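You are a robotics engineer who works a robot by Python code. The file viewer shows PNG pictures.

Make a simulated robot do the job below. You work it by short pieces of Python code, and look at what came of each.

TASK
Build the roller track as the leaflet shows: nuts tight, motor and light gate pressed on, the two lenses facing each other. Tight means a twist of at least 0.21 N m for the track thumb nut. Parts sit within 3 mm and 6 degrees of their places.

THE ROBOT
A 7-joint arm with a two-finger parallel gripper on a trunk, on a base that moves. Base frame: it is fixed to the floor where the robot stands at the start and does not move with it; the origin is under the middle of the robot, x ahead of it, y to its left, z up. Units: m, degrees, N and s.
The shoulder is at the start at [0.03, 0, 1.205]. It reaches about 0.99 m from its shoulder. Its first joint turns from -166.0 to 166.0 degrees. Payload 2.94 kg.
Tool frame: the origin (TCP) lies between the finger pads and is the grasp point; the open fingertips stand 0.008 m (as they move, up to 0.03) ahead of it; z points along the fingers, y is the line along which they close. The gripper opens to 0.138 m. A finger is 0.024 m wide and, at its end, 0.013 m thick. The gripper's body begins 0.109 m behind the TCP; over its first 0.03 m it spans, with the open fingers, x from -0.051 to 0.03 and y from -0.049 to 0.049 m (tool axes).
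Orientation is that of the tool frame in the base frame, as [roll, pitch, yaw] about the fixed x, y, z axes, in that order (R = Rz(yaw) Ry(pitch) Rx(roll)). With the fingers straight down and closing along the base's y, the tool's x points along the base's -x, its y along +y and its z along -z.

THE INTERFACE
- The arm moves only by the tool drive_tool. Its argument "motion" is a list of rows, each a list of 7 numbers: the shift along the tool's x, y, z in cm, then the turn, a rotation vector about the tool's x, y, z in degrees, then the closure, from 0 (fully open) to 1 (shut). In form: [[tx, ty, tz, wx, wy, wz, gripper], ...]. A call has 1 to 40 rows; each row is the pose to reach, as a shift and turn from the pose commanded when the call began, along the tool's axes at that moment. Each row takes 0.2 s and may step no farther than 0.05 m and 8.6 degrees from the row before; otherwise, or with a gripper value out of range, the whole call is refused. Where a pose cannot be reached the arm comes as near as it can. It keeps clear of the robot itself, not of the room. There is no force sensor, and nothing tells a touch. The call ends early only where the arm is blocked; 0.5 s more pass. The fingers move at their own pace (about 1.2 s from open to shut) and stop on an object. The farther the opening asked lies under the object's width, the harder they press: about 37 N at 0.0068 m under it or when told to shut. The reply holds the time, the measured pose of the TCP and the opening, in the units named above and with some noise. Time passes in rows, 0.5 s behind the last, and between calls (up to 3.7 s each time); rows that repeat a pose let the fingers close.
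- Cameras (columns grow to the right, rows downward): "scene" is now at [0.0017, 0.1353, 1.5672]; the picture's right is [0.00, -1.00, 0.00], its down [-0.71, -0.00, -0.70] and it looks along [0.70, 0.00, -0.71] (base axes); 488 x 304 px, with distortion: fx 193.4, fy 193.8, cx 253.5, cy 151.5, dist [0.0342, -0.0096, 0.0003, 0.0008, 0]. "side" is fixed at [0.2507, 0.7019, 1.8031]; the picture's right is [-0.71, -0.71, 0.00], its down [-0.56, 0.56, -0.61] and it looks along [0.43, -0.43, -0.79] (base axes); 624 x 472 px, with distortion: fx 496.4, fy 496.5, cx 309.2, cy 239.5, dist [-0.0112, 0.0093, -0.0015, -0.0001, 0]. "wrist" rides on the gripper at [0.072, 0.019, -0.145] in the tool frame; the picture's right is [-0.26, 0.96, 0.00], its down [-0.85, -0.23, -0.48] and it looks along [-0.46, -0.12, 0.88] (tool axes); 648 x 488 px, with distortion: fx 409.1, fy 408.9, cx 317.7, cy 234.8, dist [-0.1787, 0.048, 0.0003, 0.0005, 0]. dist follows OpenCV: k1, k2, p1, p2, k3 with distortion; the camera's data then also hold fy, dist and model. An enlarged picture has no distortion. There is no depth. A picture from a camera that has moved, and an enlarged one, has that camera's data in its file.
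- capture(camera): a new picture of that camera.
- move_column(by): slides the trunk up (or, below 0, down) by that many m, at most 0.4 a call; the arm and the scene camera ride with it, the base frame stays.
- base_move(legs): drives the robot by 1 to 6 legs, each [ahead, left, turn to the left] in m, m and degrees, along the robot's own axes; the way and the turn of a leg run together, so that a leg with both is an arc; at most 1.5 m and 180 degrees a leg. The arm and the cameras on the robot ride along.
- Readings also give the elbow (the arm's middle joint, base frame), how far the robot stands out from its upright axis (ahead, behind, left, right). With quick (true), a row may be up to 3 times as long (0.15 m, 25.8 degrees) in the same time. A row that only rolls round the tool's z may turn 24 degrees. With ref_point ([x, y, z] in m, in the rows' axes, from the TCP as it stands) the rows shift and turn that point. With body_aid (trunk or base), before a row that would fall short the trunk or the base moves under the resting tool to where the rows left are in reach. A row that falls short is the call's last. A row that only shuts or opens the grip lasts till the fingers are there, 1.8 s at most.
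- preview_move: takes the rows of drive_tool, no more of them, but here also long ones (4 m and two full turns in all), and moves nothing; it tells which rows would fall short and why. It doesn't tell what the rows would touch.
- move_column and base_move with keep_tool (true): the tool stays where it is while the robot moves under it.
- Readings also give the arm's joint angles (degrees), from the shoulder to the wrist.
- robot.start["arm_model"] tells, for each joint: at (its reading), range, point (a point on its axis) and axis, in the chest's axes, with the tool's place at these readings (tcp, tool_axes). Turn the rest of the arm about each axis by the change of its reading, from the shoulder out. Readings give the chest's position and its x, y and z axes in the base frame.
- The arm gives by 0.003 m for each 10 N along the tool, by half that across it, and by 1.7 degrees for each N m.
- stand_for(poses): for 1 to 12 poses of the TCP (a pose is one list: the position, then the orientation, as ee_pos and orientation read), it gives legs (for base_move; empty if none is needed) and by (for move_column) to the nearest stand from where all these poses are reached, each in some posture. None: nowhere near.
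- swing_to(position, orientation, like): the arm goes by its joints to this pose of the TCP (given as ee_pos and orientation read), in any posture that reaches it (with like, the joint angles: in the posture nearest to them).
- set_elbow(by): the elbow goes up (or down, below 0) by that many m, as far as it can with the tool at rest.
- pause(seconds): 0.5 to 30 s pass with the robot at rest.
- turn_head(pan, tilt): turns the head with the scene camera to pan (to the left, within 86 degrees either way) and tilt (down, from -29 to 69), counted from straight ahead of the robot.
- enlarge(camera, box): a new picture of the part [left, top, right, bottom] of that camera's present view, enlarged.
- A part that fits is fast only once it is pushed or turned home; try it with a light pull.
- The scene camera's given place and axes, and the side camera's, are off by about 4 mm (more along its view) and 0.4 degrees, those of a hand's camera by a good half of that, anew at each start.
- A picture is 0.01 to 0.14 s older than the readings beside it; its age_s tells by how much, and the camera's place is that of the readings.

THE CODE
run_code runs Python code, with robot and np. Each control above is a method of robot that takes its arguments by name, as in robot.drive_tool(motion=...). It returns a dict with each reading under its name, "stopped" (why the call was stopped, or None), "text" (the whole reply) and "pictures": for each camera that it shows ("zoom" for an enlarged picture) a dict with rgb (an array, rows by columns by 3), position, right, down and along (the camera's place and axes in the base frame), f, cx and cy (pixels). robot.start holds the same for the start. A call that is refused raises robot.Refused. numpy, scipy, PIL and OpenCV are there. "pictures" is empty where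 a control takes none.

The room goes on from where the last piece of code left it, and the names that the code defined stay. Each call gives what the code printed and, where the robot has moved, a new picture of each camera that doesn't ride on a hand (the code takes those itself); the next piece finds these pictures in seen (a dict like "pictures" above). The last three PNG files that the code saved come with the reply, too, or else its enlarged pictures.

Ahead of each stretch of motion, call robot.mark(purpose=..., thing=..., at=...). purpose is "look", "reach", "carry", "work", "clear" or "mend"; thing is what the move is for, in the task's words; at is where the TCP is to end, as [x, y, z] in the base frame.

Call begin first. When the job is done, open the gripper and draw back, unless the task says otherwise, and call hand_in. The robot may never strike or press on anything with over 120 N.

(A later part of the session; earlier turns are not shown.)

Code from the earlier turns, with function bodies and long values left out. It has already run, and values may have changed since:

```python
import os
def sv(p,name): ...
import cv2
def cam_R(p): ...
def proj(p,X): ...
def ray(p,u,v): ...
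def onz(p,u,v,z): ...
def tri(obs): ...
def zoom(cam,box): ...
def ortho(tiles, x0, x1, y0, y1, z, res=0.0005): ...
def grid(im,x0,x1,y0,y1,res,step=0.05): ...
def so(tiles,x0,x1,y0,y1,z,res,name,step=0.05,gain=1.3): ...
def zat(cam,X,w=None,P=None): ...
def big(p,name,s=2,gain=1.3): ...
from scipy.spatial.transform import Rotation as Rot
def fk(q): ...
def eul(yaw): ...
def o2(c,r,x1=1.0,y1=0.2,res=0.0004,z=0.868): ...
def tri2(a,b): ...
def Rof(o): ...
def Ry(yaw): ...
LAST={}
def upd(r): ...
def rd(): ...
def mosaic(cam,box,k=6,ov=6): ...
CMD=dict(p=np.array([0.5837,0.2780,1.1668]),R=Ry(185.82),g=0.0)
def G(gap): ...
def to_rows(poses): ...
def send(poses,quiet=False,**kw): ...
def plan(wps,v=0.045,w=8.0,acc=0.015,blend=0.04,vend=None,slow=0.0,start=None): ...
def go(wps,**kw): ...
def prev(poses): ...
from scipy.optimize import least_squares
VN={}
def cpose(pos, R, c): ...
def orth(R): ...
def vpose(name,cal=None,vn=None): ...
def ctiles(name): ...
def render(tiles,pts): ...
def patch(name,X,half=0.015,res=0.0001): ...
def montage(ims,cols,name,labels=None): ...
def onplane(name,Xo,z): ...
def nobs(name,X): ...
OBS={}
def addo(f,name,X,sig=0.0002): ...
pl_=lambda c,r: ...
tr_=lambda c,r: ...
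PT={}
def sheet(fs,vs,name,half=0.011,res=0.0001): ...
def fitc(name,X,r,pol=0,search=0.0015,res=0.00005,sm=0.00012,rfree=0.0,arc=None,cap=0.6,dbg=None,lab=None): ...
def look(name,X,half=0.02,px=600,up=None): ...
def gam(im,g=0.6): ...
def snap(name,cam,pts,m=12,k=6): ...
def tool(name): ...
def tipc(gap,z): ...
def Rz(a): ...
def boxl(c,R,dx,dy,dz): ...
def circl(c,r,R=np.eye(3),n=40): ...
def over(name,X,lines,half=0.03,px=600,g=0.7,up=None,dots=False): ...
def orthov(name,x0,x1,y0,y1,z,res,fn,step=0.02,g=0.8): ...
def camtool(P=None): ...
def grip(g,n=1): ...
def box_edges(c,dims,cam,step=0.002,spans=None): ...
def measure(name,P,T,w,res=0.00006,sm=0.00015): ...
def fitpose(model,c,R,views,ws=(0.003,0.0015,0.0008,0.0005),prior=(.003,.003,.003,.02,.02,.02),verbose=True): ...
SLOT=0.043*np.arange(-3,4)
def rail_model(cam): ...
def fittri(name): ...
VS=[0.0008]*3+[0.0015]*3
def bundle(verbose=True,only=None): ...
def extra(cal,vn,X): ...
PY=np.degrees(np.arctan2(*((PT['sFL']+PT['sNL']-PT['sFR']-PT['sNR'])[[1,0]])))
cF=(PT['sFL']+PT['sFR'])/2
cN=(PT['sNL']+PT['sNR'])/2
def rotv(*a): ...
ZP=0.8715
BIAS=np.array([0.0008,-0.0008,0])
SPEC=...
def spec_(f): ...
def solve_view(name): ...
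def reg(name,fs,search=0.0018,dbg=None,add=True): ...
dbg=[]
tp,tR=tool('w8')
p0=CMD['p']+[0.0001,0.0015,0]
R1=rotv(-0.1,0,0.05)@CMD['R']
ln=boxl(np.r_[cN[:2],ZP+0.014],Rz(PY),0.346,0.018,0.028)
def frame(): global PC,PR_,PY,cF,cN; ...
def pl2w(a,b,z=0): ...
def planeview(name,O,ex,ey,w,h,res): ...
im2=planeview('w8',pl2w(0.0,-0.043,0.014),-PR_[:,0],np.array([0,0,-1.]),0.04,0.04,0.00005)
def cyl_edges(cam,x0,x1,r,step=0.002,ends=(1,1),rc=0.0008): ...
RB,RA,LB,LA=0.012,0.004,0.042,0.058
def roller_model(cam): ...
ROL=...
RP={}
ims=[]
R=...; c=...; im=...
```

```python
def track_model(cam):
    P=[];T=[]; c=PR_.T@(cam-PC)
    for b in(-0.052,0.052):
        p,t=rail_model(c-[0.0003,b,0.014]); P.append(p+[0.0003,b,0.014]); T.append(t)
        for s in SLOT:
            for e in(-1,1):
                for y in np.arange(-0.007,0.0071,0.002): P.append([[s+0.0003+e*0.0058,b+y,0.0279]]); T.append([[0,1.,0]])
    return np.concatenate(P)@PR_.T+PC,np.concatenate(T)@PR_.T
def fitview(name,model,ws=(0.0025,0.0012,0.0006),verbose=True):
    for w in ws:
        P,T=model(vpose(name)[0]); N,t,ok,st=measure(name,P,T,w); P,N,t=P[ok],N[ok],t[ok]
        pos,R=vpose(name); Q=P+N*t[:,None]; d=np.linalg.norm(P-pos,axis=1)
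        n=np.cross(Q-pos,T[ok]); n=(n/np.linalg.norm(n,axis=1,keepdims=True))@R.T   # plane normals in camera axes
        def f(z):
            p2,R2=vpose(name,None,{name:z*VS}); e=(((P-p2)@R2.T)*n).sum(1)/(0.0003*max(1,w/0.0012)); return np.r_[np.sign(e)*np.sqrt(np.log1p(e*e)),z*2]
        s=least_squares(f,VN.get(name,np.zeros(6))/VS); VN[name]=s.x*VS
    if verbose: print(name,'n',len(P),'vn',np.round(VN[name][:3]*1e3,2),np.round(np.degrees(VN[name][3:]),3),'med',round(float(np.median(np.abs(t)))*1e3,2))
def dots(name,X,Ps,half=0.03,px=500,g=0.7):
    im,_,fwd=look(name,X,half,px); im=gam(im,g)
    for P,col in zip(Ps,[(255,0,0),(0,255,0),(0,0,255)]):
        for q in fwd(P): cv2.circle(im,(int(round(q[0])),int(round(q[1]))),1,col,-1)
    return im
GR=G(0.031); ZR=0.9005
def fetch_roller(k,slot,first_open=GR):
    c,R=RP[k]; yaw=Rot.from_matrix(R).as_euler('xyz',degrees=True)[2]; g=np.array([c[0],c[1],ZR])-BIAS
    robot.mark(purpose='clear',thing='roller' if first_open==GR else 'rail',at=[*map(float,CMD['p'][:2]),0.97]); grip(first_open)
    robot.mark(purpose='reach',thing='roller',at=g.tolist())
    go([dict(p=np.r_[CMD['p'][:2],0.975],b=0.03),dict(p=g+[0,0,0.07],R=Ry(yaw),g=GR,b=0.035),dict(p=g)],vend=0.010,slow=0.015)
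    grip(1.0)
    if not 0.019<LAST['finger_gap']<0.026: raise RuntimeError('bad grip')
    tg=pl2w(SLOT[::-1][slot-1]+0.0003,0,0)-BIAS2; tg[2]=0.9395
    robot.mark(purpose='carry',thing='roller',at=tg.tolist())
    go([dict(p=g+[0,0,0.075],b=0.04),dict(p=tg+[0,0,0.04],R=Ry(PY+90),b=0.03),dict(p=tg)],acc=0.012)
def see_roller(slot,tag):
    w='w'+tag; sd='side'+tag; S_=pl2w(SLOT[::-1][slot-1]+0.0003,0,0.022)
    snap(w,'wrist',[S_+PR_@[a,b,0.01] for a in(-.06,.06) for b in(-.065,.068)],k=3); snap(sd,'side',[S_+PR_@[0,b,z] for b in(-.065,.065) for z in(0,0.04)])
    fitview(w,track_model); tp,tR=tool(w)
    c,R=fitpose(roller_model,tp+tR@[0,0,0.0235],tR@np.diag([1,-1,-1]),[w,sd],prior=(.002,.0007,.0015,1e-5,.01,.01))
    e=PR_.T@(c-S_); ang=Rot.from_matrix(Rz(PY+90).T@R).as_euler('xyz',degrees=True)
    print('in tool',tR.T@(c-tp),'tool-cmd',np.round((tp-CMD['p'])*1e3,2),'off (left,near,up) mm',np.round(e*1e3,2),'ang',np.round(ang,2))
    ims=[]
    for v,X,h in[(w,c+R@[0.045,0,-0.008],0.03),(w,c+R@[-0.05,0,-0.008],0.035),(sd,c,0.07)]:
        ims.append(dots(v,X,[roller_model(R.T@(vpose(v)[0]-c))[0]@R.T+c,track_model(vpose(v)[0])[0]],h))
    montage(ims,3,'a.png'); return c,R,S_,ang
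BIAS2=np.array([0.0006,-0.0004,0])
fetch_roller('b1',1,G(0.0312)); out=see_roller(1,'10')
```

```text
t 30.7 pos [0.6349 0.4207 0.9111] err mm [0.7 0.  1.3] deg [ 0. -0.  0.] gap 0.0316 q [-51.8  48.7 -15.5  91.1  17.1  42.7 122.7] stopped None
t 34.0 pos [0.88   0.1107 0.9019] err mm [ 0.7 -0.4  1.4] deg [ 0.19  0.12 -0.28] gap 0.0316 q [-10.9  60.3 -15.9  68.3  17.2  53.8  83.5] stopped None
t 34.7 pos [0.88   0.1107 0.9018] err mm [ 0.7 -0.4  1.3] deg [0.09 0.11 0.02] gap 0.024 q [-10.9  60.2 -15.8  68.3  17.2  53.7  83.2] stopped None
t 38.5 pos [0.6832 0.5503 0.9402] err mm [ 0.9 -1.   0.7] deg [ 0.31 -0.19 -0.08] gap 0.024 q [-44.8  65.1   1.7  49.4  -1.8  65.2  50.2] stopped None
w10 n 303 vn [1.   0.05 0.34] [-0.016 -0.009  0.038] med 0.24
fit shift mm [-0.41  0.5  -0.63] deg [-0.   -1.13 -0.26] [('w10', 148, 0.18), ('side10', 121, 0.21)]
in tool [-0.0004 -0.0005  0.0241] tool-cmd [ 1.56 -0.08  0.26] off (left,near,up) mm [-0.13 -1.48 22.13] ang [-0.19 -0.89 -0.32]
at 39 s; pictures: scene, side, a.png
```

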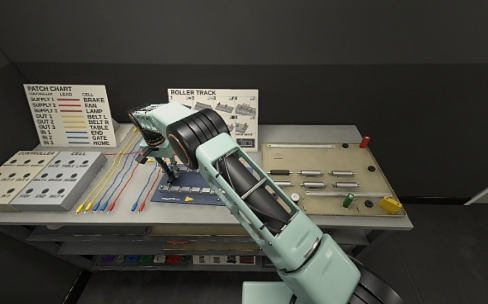

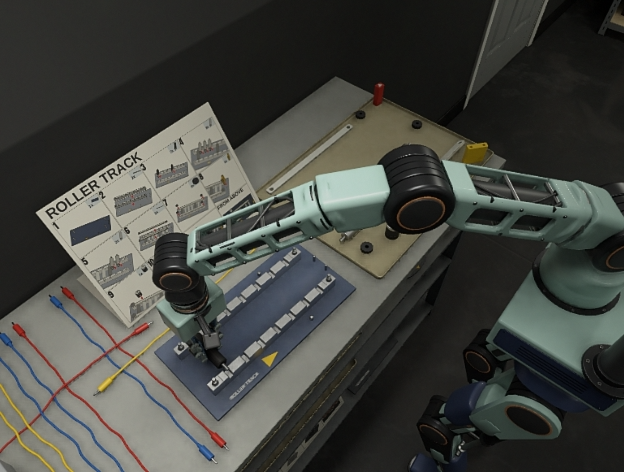

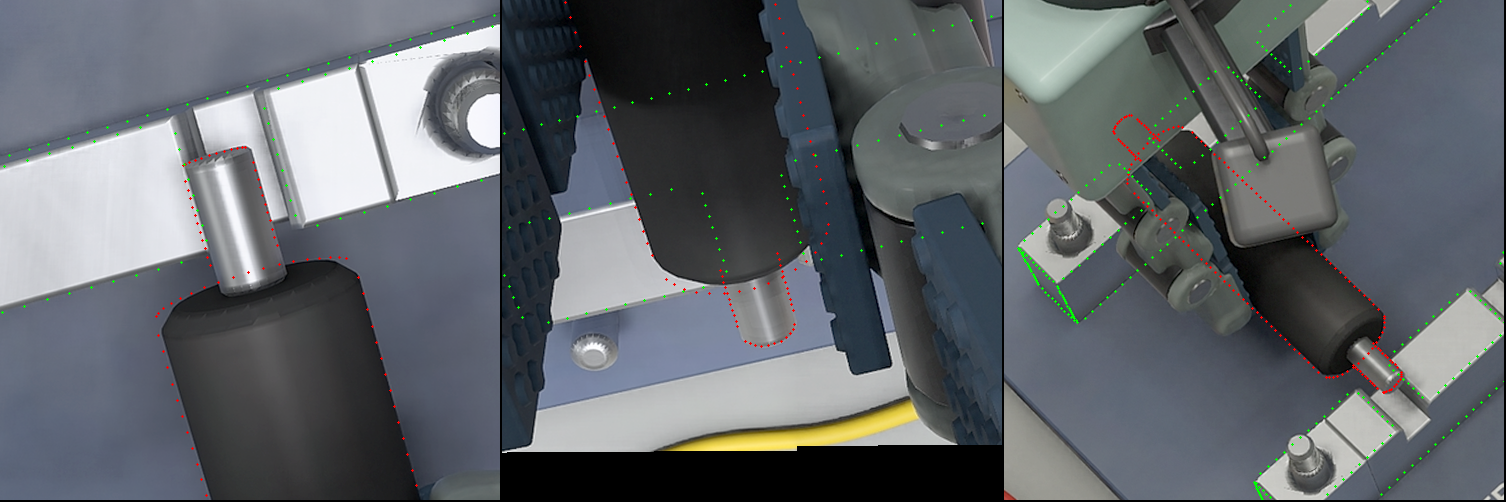

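```python
def rev_edges(cam,prof,step=0.002):
    """outline of a convex body of revolution along x; prof: list of (x,r)"""
    P=[];T=[]; d=np.hypot(cam[1],cam[2]); a0=np.arctan2(cam[2],cam[1]); prof=[(prof[0][0],0)]+list(prof)+[(prof[-1][0],0)]
    def front(i,a):
        (x0,r0),(x1,r1)=prof[i],prof[i+1]; nx,nr=-(r1-r0),x1-x0
        return nx*(cam[0]-x0)+nr*(d*np.cos(a-a0)-r0)>0
    for i in range(1,len(prof)-1):
        x,r=prof[i]
        for a in np.arange(0,2*np.pi,min(step*.6/r,0.3)):
            if front(i-1,a)!=front(i,a): P.append([x,r*np.cos(a),r*np.sin(a)]); T.append([0,-np.sin(a),np.cos(a)])
        if abs(prof[i+1][1]-r)<1e-9:
            da=np.arccos(r/d)
            for a in(a0+da,a0-da):
                for xx in np.arange(x+0.001,prof[i+1][0]-0.0008,step): P.append([xx,r*np.cos(a),r*np.sin(a)]); T.append([1,0,0])
    return np.array(P,float),np.array(T,float)
def roller_model(cam):
    P1,T1=rev_edges(cam,[(-.042,.0102),(-.0402,.012),(.0402,.012),(.042,.0102)])
    P2,T2=rev_edges(cam,[(-.058,.0034),(-.0574,.004),(.0574,.004),(.058,.0034)],0.001); k=np.abs(P2[:,0])>0.048
    return np.r_[P1,P2[k]],np.r_[T1,T2[k]]
def see_roller(slot,tag,new=True):
    w='w'+tag; sd='side'+tag; S_=pl2w(SLOT[::-1][slot-1]+0.0003,0,0.022)
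    if new: snap(w,'wrist',[S_+PR_@[a,b,0.01] for a in(-.06,.06) for b in(-.065,.068)],k=3); snap(sd,'side',[S_+PR_@[0,b,z] for b in(-.065,.065) for z in(0,0.04)])
    fitview(w,track_model); tp,tR=tool(w)
    c,R=fitpose(roller_model,tp+tR@[0,-.0003,0.024],tR@np.diag([1,-1,-1]),[w,sd],prior=(.002,.0007,.0015,1e-5,.005,.005))
    e=PR_.T@(c-S_); ang=Rot.from_matrix(Rz(PY+90).T@R).as_euler('xyz',degrees=True)
    print('in tool',tR.T@(c-tp),'tool-cmd',np.round((tp-CMD['p'])*1e3,2),'off (left,near,up) mm',np.round(e*1e3,2),'ang',np.round(ang,2))
    ims=[]
    for v,X,h in[(w,c+R@[0.045,0,-0.008],0.03),(w,c+R@[-0.05,0,-0.008],0.035),(sd,c,0.07)]:
        ims.append(dots(v,X,[roller_model(R.T@(vpose(v)[0]-c))[0]@R.T+c,track_model(vpose(v)[0])[0]],h))
    montage(ims,3,'a.png'); return c,R,S_,ang
dbg=[]; reg('w10',['pM'],dbg=dbg,add=False); montage(dbg,3,'b.png')
out=see_roller(1,'10',False)
for k,(x,y) in ROL.items():
    vs=['side0','w2']+(['w1'] if y>0 else [] if y>-0.1 else ['w7'])
    c,R=fitpose(roller_model,RP[k][0],Rz(95.03),vs,prior=(.003,.003,.002,1e-5,.001,.003)); RP[k]=(c,R); print(k,c)
```

```text
w10 pM [0.  0.3]
w10 n 297 vn [1.01 0.06 0.33] [-0.011 -0.002  0.04 ] med 0.24
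fit shift mm [-0.59  0.52 -1.55] deg [0.   0.02 0.03] [('w10', 178, 0.18), ('side10', 140, 0.17)]
in tool [-0.0006 -0.0008  0.0255] tool-cmd [ 1.56 -0.05  0.28] off (left,near,up) mm [-0.41 -1.67 20.73] ang [-0.2   0.25 -0.04]
fit shift mm [-0.07  0.02  0.04] deg [-0.   -0.07  0.05] [('side0', 205, 0.11), ('w2', 123, 0.04), ('w1', 206, 0.07)]
b1 [0.8801 0.1102 0.8772]
fit shift mm [-0.03 -0.    0.02] deg [-0.   -0.03  0.02] [('side0', 205, 0.1), ('w2', 126, 0.08), ('w1', 197, 0.11)]
b2 [0.7718 0.1007 0.8772]
fit shift mm [-0.07 -0.    0.01] deg [-0.   -0.04 -0.01] [('side0', 205, 0.08), ('w2', 170, 0.08), ('w1', 172, 0.1)]
s1 [0.7101 0.0953 0.8772]
fit shift mm [0.18 0.13 0.34] deg [-0.   -0.05 -0.01] [('side0', 197, 0.08), ('w2', 175, 0.1)]
s2 [ 0.7838 -0.0363  0.8771]
fit shift mm [0.5  0.16 0.43] deg [ 0.   -0.1   0.08] [('side0', 205, 0.09), ('w2', 170, 0.12)]
s3 [ 0.7222 -0.0418  0.877 ]
fit shift mm [-0.06 -0.01 -0.03] deg [-0.   -0.06 -0.03] [('side0', 200, 0.08), ('w2', 178, 0.08), ('w7', 168, 0.1)]
s4 [ 0.7958 -0.1735  0.8771]
fit shift mm [-0.5  -0.02 -0.04] deg [ 0.   -0.12 -0.01] [('side0', 205, 0.08), ('w2', 174, 0.15), ('w7', 81, 0.08)]
s5 [ 0.734  -0.1788  0.8771]
at 39 s; pictures: b.png, a.png
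```

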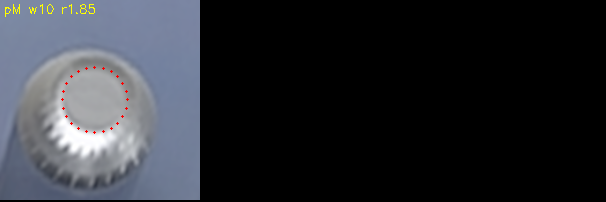

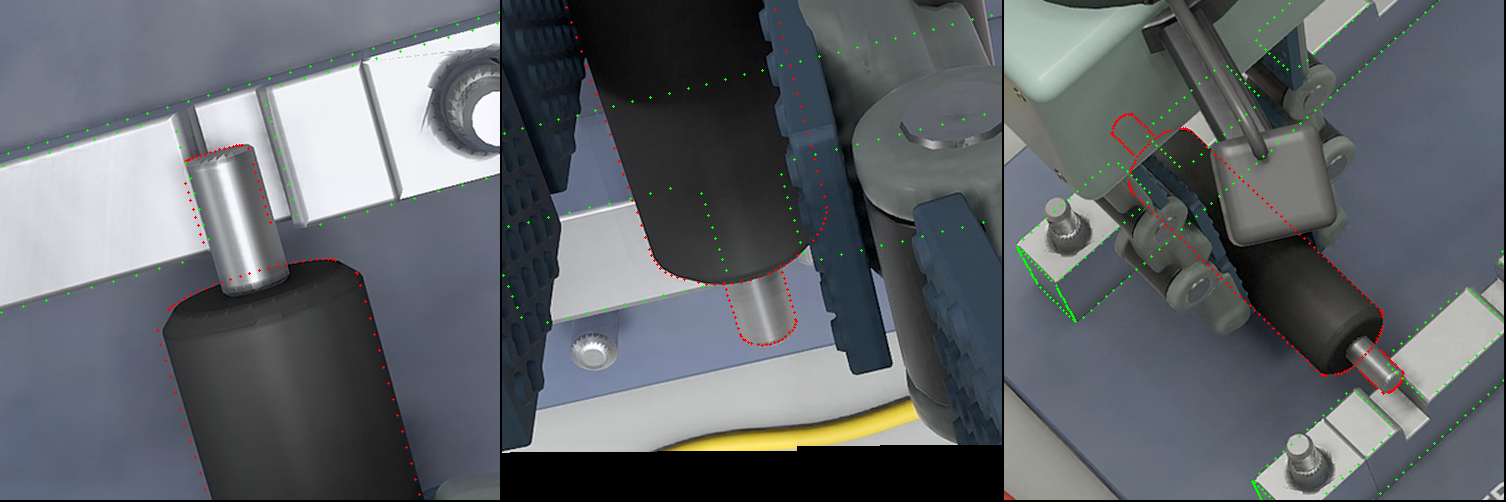

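```python
def seat_roller(out,slot,tag):
    c,R,S_,ang=out; d=S_-c; p0=CMD['p']+[d[0],d[1],0]; pe=p0+[0,0,d[2]-0.0002]
    robot.mark(purpose='carry',thing='roller',at=pe.tolist())
    go([dict(p=p0-[0,0,0.003],R=Rz(-ang[2])@CMD['R'],b=0.001),dict(p=pe)],v=0.006,acc=0.003)
    return see_roller(slot,tag)
o=seat_roller(out,1,'11')
```

```text
t 40.0 pos [0.68   0.5508 0.9183] err mm [-0.6 -0.8 -0.3] deg [ 0.   -0.1   0.08] gap 0.024 q [-45.   67.    1.7  49.1  -1.8  63.9  50.3] stopped None
w11 n 320 vn [ 0.74 -1.08 -0.32] [ 0.021 -0.029  0.099] med 0.18
fit shift mm [-0.73  0.36 -2.15] deg [ 0.    0.49 -0.15] [('w11', 186, 0.09), ('side11', 132, 0.2)]
in tool [-0.0007 -0.0007  0.0262] tool-cmd [ 1.26 -0.09  1.37] off (left,near,up) mm [0.07 0.23 0.29] ang [-0.08  0.57 -0.09]
at 40 s; pictures: scene, side, a.png
```

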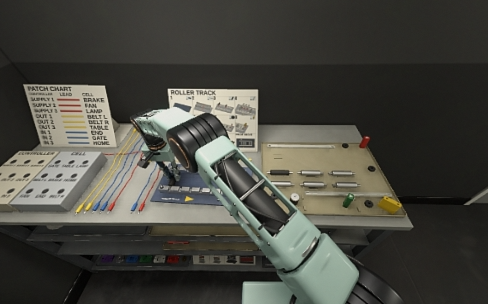

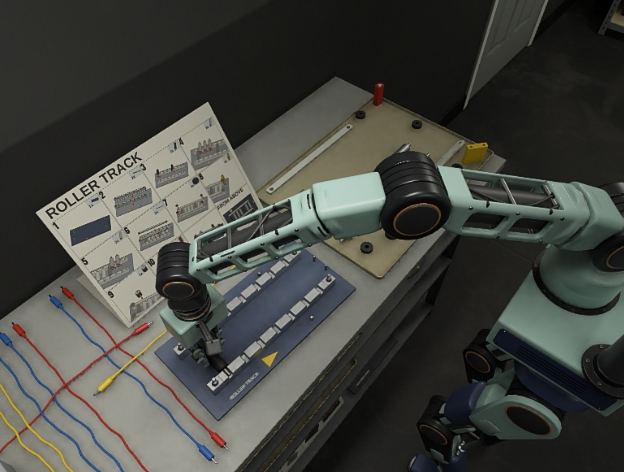

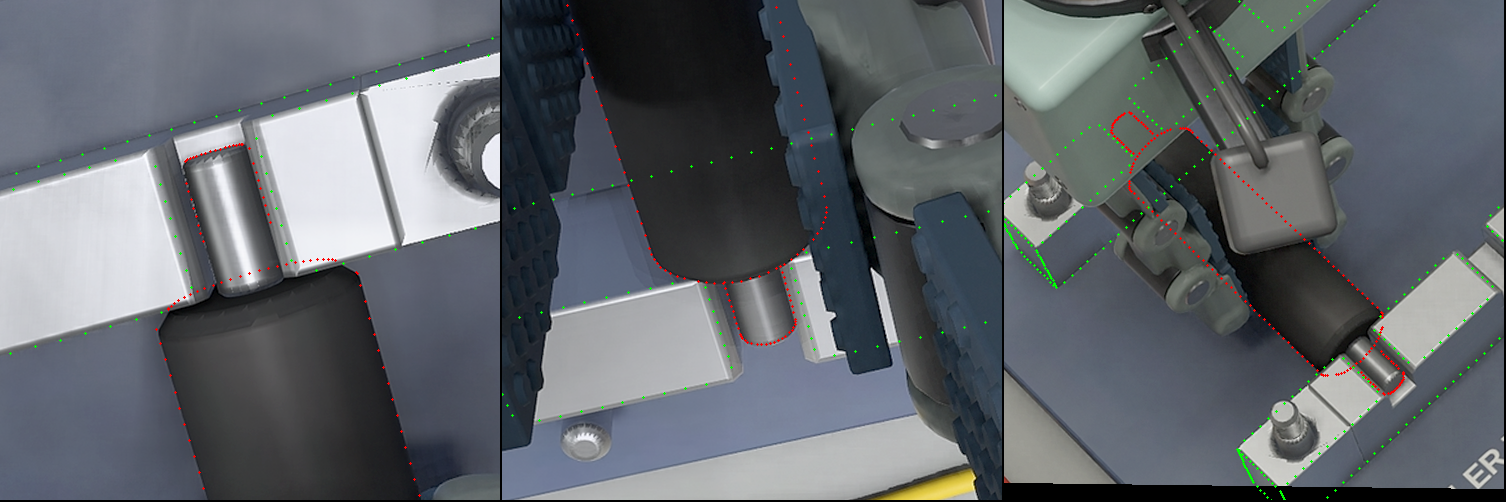

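```python
BIAS2=np.array([0.0017,-0.0003,0]); BIAS=np.array([0.001,-0.0003,0]); ZR=0.8996
fetch_roller('b2',5); out=see_roller(5,'12')
```

```text
t 40.5 pos [0.6803 0.5514 0.92  ] err mm [-0.3 -0.2  1.4] deg [ 0.1  -0.1   0.08] gap 0.0309 q [-45.   66.9   1.7  49.3  -1.8  63.8  50.3] stopped None
t 44.3 pos [0.7707 0.0995 0.9009] err mm [-0.1 -1.5  1.3] deg [ 0.01 -0.1   0.05] gap 0.0309 q [-15.1  46.7 -16.5  98.2  19.5  38.   78.7] stopped None
t 45.0 pos [0.7706 0.0995 0.9008] err mm [-0.2 -1.5  1.2] deg [ 0.01 -0.1   0.05] gap 0.0239 q [-15.1  46.7 -16.5  98.2  19.5  38.   78.7] stopped None
t 48.8 pos [0.6856 0.3788 0.9393] err mm [-1.3 -0.5 -0.2] deg [ 0.11 -0.2  -0.08] gap 0.0239 q [-32.7  45.4   1.9  89.3  -1.9  45.   39.4] stopped None
w12 n 383 vn [-0.67 -0.57  1.  ] [ 0.017 -0.02  -0.072] med 0.18
fit shift mm [ 0.04  0.24 -0.15] deg [ 0.    0.16 -0.11] [('w12', 177, 0.05), ('side12', 175, 0.14)]
in tool [ 0.     -0.0005  0.0241] tool-cmd [ 0.58 -0.58 -0.12] off (left,near,up) mm [-0.72  1.11 21.73] ang [-0.14  0.3  -0.18]
at 49 s; pictures: scene, side, a.png
```

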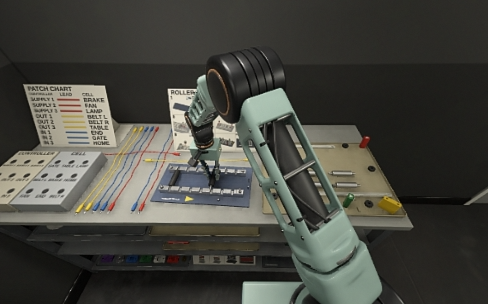

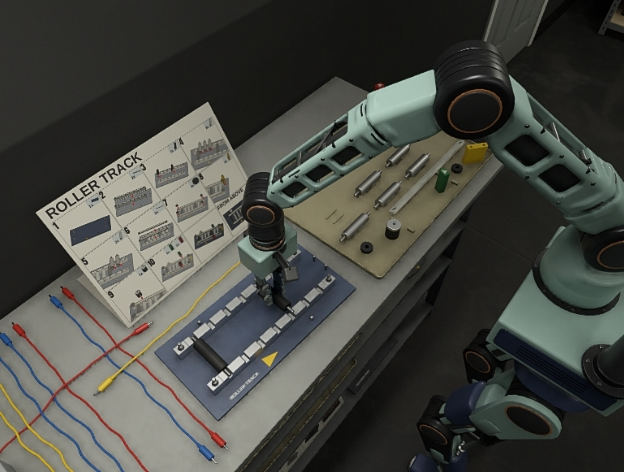

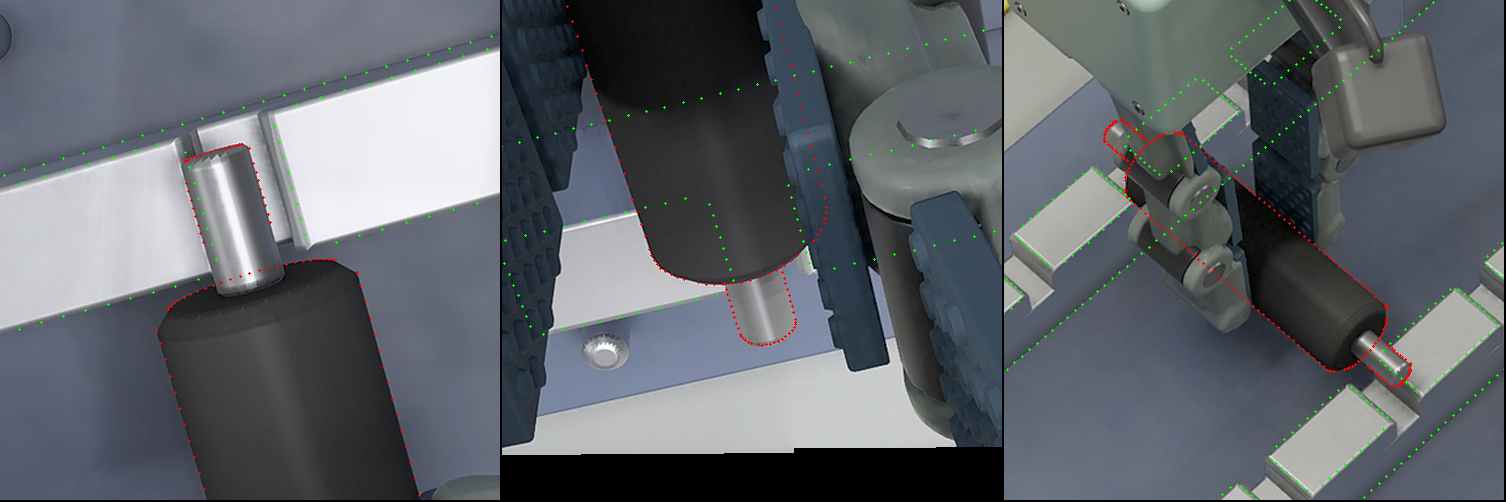

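```python
def seated(o):
    e=PR_.T@(o[0]-o[2])*1e3; ok=abs(e[0])<1.2 and abs(e[1])<1.6 and abs(e[2])<1.6 and abs(o[3][1])<1.3
    if not ok: raise RuntimeError('not seated')
o=seat_roller(out,5,'13'); seated(o); os.replace('a.png','b.png')
BIAS2=np.array([0.001,-0.0005,0]); BIAS=np.array([0.0008,-0.0005,0])
fetch_roller('s1',2); out=see_roller(2,'14')
```

```text
t 50.4 pos [0.687  0.3789 0.9173] err mm [-1.  -1.1 -0.3] deg [ 0.1  -0.1  -0.16] gap 0.0239 q [-32.7  47.8   1.9  89.1  -2.   43.   39.3] stopped None
w13 n 385 vn [-0.02 -0.66  0.8 ] [ 0.022  0.005 -0.018] med 0.12
fit shift mm [ 0.12  0.29 -0.17] deg [-0.    0.05 -0.19] [('w13', 185, 0.07), ('side13', 163, 0.14)]
in tool [ 0.0001 -0.0006  0.0242] tool-cmd [-0.15 -0.8   0.21] off (left,near,up) mm [-0.33  0.81  0.1 ] ang [ 0.05  0.19 -0.07]
t 50.9 pos [0.6869 0.379  0.9175] err mm [-1.1 -1.  -0.1] deg [ 0.11 -0.2  -0.16] gap 0.0309 q [-32.8  47.7   1.8  89.1  -2.   43.   39.3] stopped None
t 54.7 pos [0.7091 0.0948 0.8994] err mm [-0.2 -1.  -0.2] deg [-0.21  0.08 -0.02] gap 0.0309 q [-16.9  40.6 -16.6 111.6  20.9  30.7  76.9] stopped None
t 55.5 pos [0.709  0.0948 0.8995] err mm [-0.3 -1.  -0.1] deg [-0.21  0.08 -0.02] gap 0.0238 q [-16.9  40.6 -16.6 111.7  20.9  30.7  76.9] stopped None
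t 59.4 pos [0.6844 0.5073 0.9406] err mm [ 1.1 -1.1  1.1] deg [ 0.11 -0.2  -0.28] gap 0.0238 q [-42.4  58.4   1.2  62.7  -1.3  58.7  47.9] stopped None
w14 n 348 vn [-0.12 -1.27  0.73] [0.042 0.015 0.008] med 0.24
fit shift mm [-0.13  0.28 -0.55] deg [-0.   -0.44 -0.2 ] [('w14', 189, 0.1), ('side14', 159, 0.14)]
in tool [-0.0001 -0.0006  0.0246] tool-cmd [ 1.3  -0.62  1.52] off (left,near,up) mm [-0.68 -0.49 22.97] ang [-0.06 -0.29 -0.36]
at 59 s; pictures: scene, side, b.png, a.png
```

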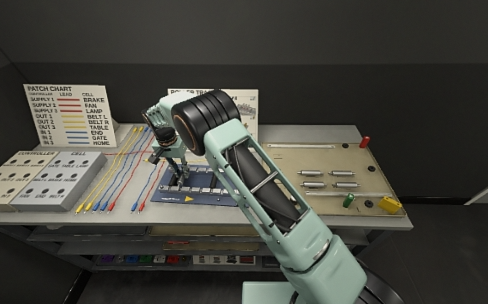

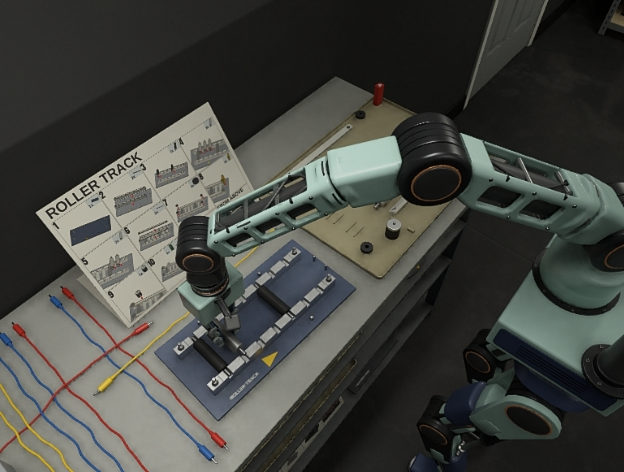

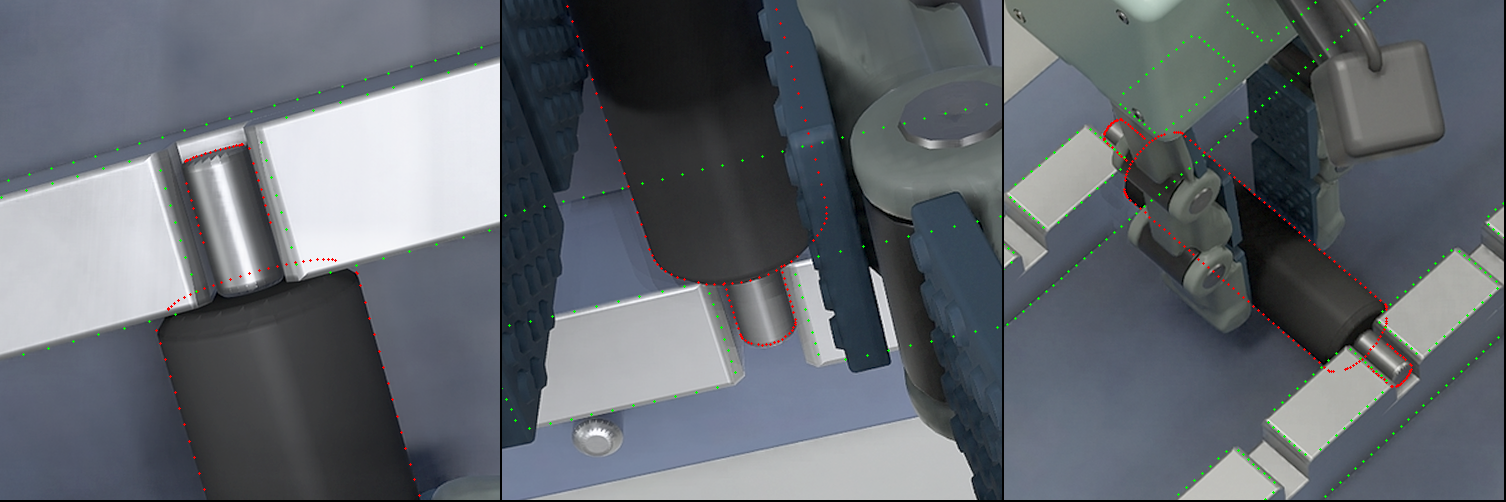

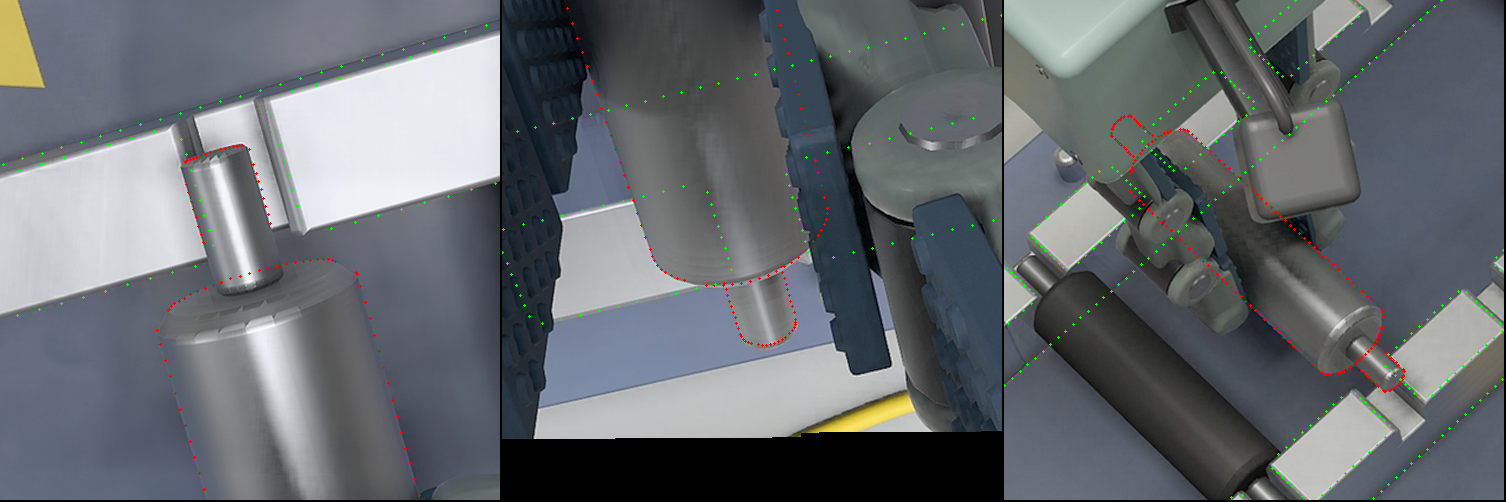

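```python
o=seat_roller(out,2,'15'); seated(o); os.replace('a.png','b.png')
BIAS2=np.array([0.0008,-0.0008,0])
fetch_roller('s2',3); out=see_roller(3,'16')
```

```text
t 60.8 pos [0.6838 0.5078 0.917 ] err mm [ 1.  -1.3  0.7] deg [ 0.1   0.1  -0.14] gap 0.0238 q [-42.5  60.7   1.3  62.5  -1.4  56.8  47.6] stopped None
w15 n 363 vn [ 1.03 -0.82  0.52] [-0.017 -0.021 -0.06 ] med 0.18
fit shift mm [0.13 0.36 0.2 ] deg [-0.    0.08 -0.08] [('w15', 183, 0.13), ('side15', 129, 0.17)]
in tool [ 0.0001 -0.0007  0.0238] tool-cmd [ 0.96 -0.22  1.15] off (left,near,up) mm [0.31 0.64 0.18] ang [-0.01  0.11  0.11]
t 61.4 pos [0.6839 0.5079 0.917 ] err mm [ 1.1 -1.2  0.7] deg [ 0.2   0.01 -0.14] gap 0.0307 q [-42.5  60.7   1.3  62.5  -1.4  56.7  47.6] stopped None
t 65.7 pos [ 0.7824 -0.0366  0.8994] err mm [-0.6 -0.8 -0.2] deg [ 0.21 -0.08 -0.22] gap 0.0307 q [  0.6  47.7 -16.4  95.8  19.4  39.3  64. ] stopped None
t 66.4 pos [ 0.7824 -0.0366  0.8992] err mm [-0.6 -0.8 -0.4] deg [ 0.2   0.02 -0.12] gap 0.0239 q [  0.6  47.7 -16.3  95.8  19.4  39.3  63.9] stopped None
t 70.3 pos [0.6832 0.466  0.9404] err mm [-1.8  0.3  0.9] deg [ 0.31 -0.19 -0.28] gap 0.0239 q [-38.9  53.1   2.5  73.5  -2.3  53.1  46. ] stopped None
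w16 n 338 vn [-0.04 -1.16  0.65] [-0.006  0.002 -0.006] med 0.18
fit shift mm [0.8  0.27 0.99] deg [ 0.   -0.49 -0.14] [('w16', 189, 0.07), ('side16', 159, 0.1)]
in tool [ 0.0008 -0.0006  0.023 ] tool-cmd [-1.04 -0.07  0.8 ] off (left,near,up) mm [ 0.31  2.52 23.79] ang [-0.22 -0.26 -0.39]
at 70 s; pictures: scene, side, b.png, a.png
```

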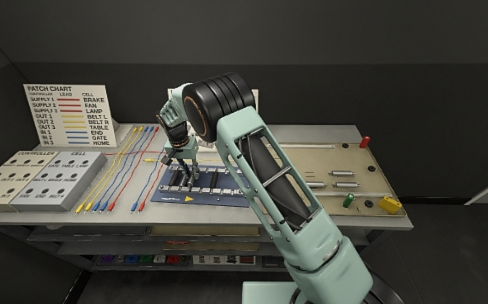

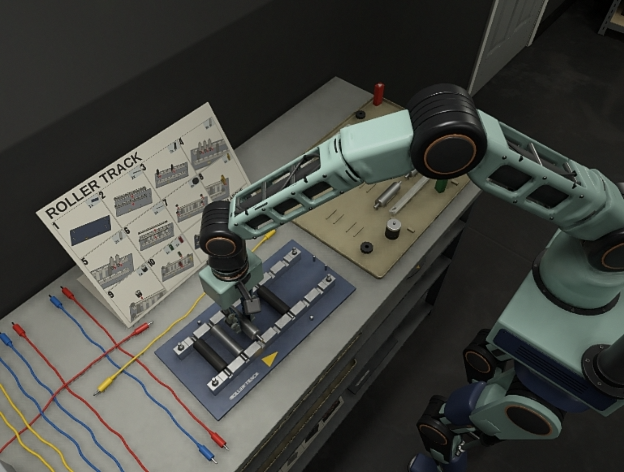

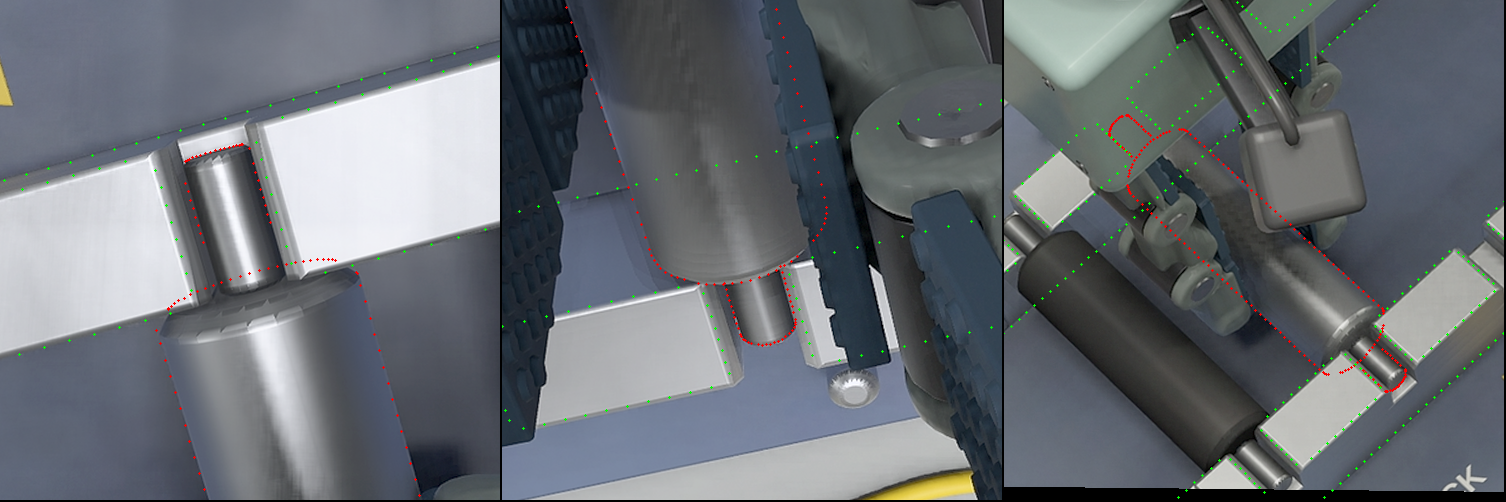

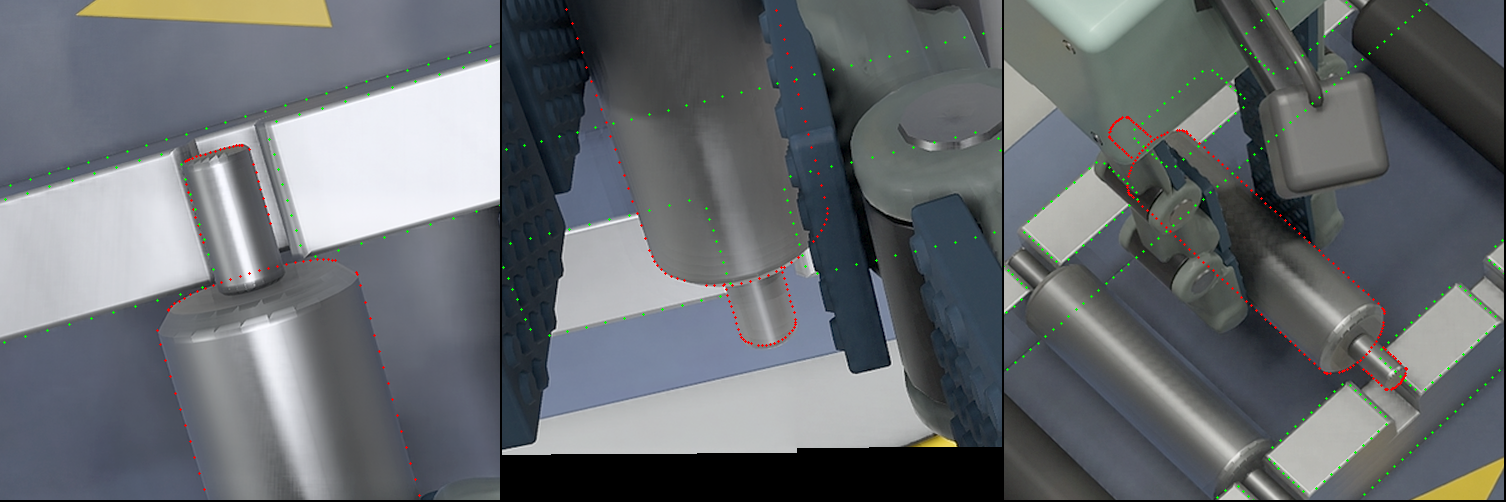

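```python
o=seat_roller(out,3,'17'); seated(o); os.replace('a.png','b.png')
SL,SW,ST=0.344,0.018,0.008
def strip_model(cam):
    P,T=box_edges([0,0,0],[SL,SW-.0002,ST-.0002],cam,0.0015)
    k=~((np.abs(P[:,0])>SL/2-0.004)&(np.abs(P[:,1])>SW/2-0.004)); P,T=P[k],T[k]
    t=np.arange(0,2*np.pi,0.25)
    for s in(-1,1):
        P=np.r_[P,np.stack([s*0.16+0.00535*np.cos(t),0.00535*np.sin(t),0*t+ST/2-0.0013],-1)]; T=np.r_[T,np.stack([-np.sin(t),np.cos(t),0*t],-1)]
    return P,T
cs=(PT['sfL']+PT['sfR'])/2; d=PT['sfL']-PT['sfR']; ys=np.degrees(np.arctan2(d[1],d[0]))
SF=fitpose(strip_model,[cs[0],cs[1],0.8696],Rz(ys),['side0','w1','w2','w7'],ws=(0.0015,0.0008,0.0005),prior=(.001,.001,.002,.003,.001,.003)); print(SF[0],Rot.from_matrix(SF[1]).as_euler('xyz',degrees=True))
SN=fitpose(strip_model,[0.6925,-0.1745,0.873],Rz(94.6)@rotv(27,0,0),['side0','w1','w2','w7','w3'],ws=(0.003,0.002,0.0015,0.0008,0.0005),prior=(.003,.003,.003,.1,.003,.01)); print(SN[0],Rot.from_matrix(SN[1]).as_euler('xyz',degrees=True))
ims=[]
for (c,R),v,s in[(SF,'w1',1),(SF,'w7',-1),(SF,'side0',1),(SF,'side0',-1),(SN,'w1',1),(SN,'w3',1),(SN,'side0',1),(SN,'side0',-1)]:
    ims.append(dots(v,c+R@[s*0.155,0,0],[strip_model(R.T@(vpose(v)[0]-c))[0]@R.T+c],0.022,380))
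montage(ims,4,'a.png')
```

```text
t 71.7 pos [0.6872 0.4641 0.9159] err mm [-0.3 -1.4  0.4] deg [-0.3  -0.11 -0.17] gap 0.0239 q [-38.9  56.    2.3  72.2  -2.7  51.8  45.6] stopped None
w17 n 349 vn [ 0.07 -0.3   0.01] [ 0.05  -0.023  0.028] med 0.18
fit shift mm [0.86 0.3  1.02] deg [-0.    0.01 -0.18] [('w17', 185, 0.06), ('side17', 144, 0.29)]
in tool [ 0.0009 -0.0006  0.023 ] tool-cmd [0.34 0.8  1.6 ] off (left,near,up) mm [ 0.66 -1.34  0.63] ang [0.11 0.2  0.13]
fit shift mm [-0.17 -0.   -0.45] deg [-0.61  0.04 -0.04] [('side0', 409, 0.15), ('w1', 357, 0.08), ('w2', 338, 0.09), ('w7', 99, 0.08)]
[ 0.9599 -0.0067  0.8692] [-0.6136  0.042  94.5599]
fit shift mm [-1.24  0.22  0.36] deg [6.34 0.11 0.06] [('side0', 408, 0.03), ('w1', 216, 0.08), ('w2', 322, 0.18), ('w7', 163, 0.33), ('w3', 191, 0.33)]
[ 0.6926 -0.1757  0.8734] [33.3354  0.0673 94.7057]
at 72 s; pictures: scene, side, b.png, a.png
```

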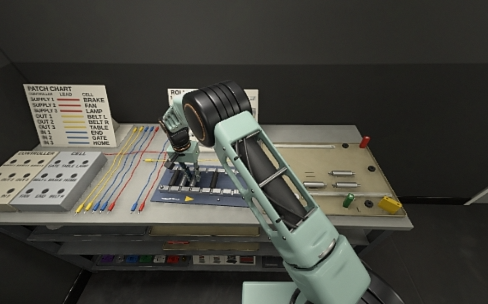

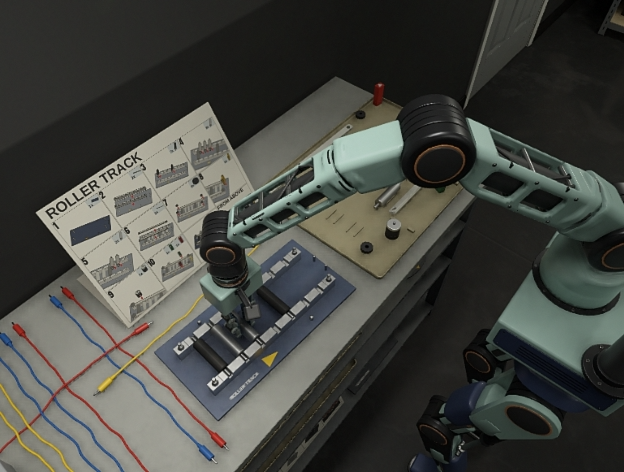

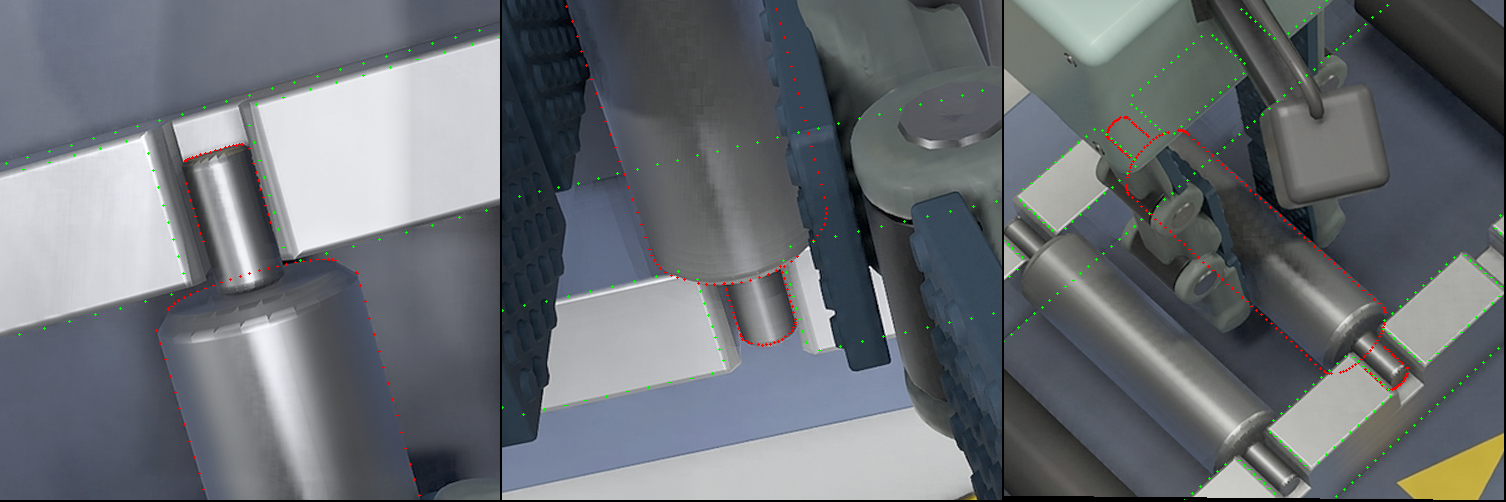

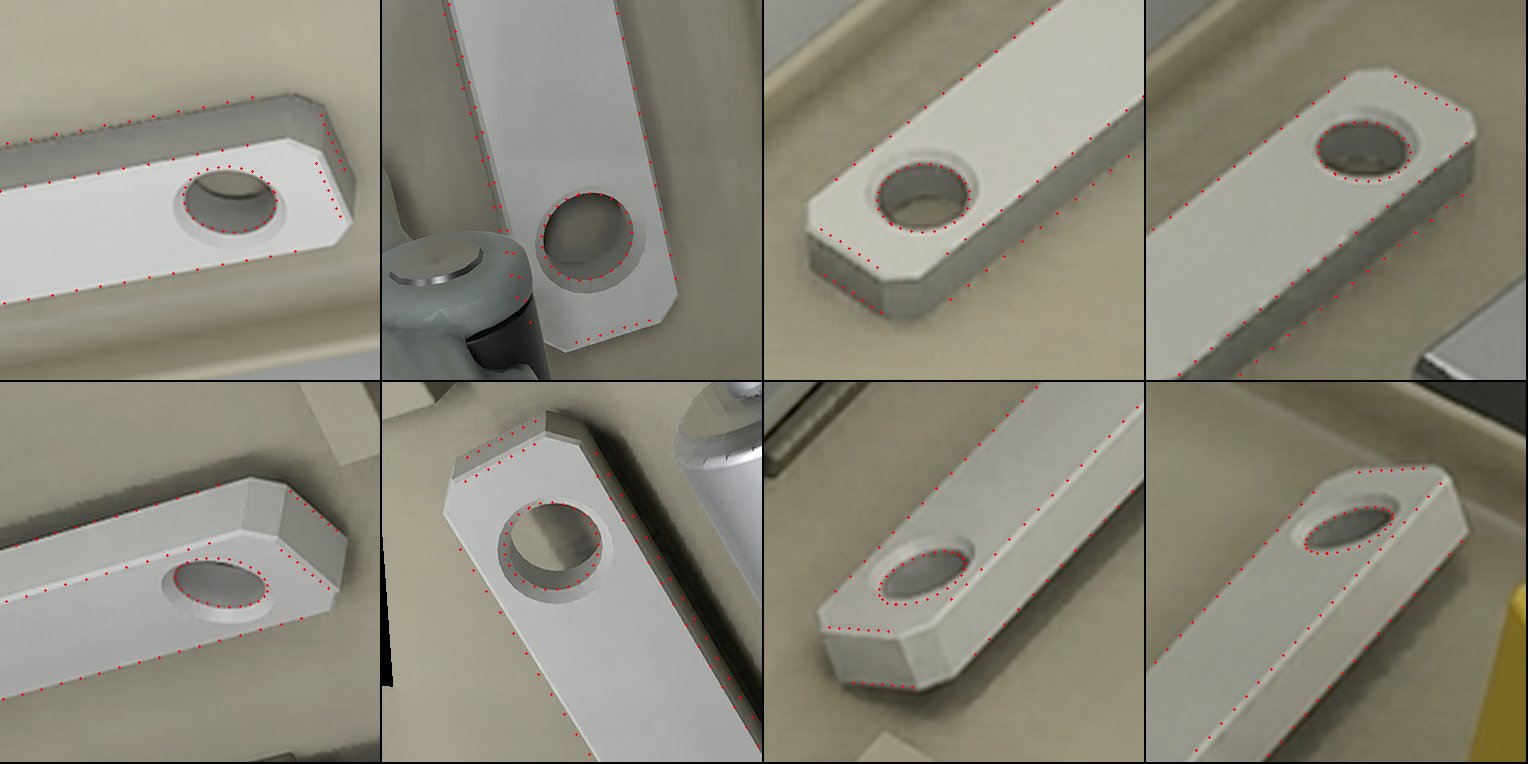

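```python
BIAS2=np.array([0.0003,-0.0005,0]); BIAS=np.array([0.0002,-0.0005,0])
fetch_roller('s3',4); out=see_roller(4,'18')
```

```text
t 72.5 pos [0.6872 0.4641 0.916 ] err mm [-0.3 -1.4  0.5] deg [-0.29 -0.21 -0.17] gap 0.0309 q [-38.9  56.    2.3  72.2  -2.7  51.8  45.6] stopped None
t 76.5 pos [ 0.7201 -0.042   0.8997] err mm [-1.9 -0.7  0.1] deg [-0.01  0.1  -0.21] gap 0.0309 q [  0.4  41.6 -16.7 109.5  21.   32.   59.8] stopped None
t 77.2 pos [ 0.72   -0.0419  0.8996] err mm [-2.  -0.6  0. ] deg [-0.11  0.09 -0.21] gap 0.0237 q [  0.4  41.6 -16.7 109.5  21.   31.9  59.8] stopped None
t 81.0 pos [0.6861 0.4213 0.9396] err mm [-0.8 -1.2  0.1] deg [ 0.19  0.31 -0.18] gap 0.0237 q [-35.8  49.1   2.1  81.5  -1.7  49.4  42.4] stopped None
w18 n 339 vn [ 0.05 -1.32 -0.34] [ 0.026  0.025 -0.013] med 0.18
fit shift mm [-1.11  0.29 -0.33] deg [-0.   -0.01 -0.07] [('w18', 188, 0.12), ('side18', 179, 0.1)]
in tool [-0.0011 -0.0006  0.0243] tool-cmd [ 0.03 -0.71  1.17] off (left,near,up) mm [-0.71 -0.78 22.84] ang [-0.19 -0.12 -0.2 ]
at 81 s; pictures: scene, side, a.png
```

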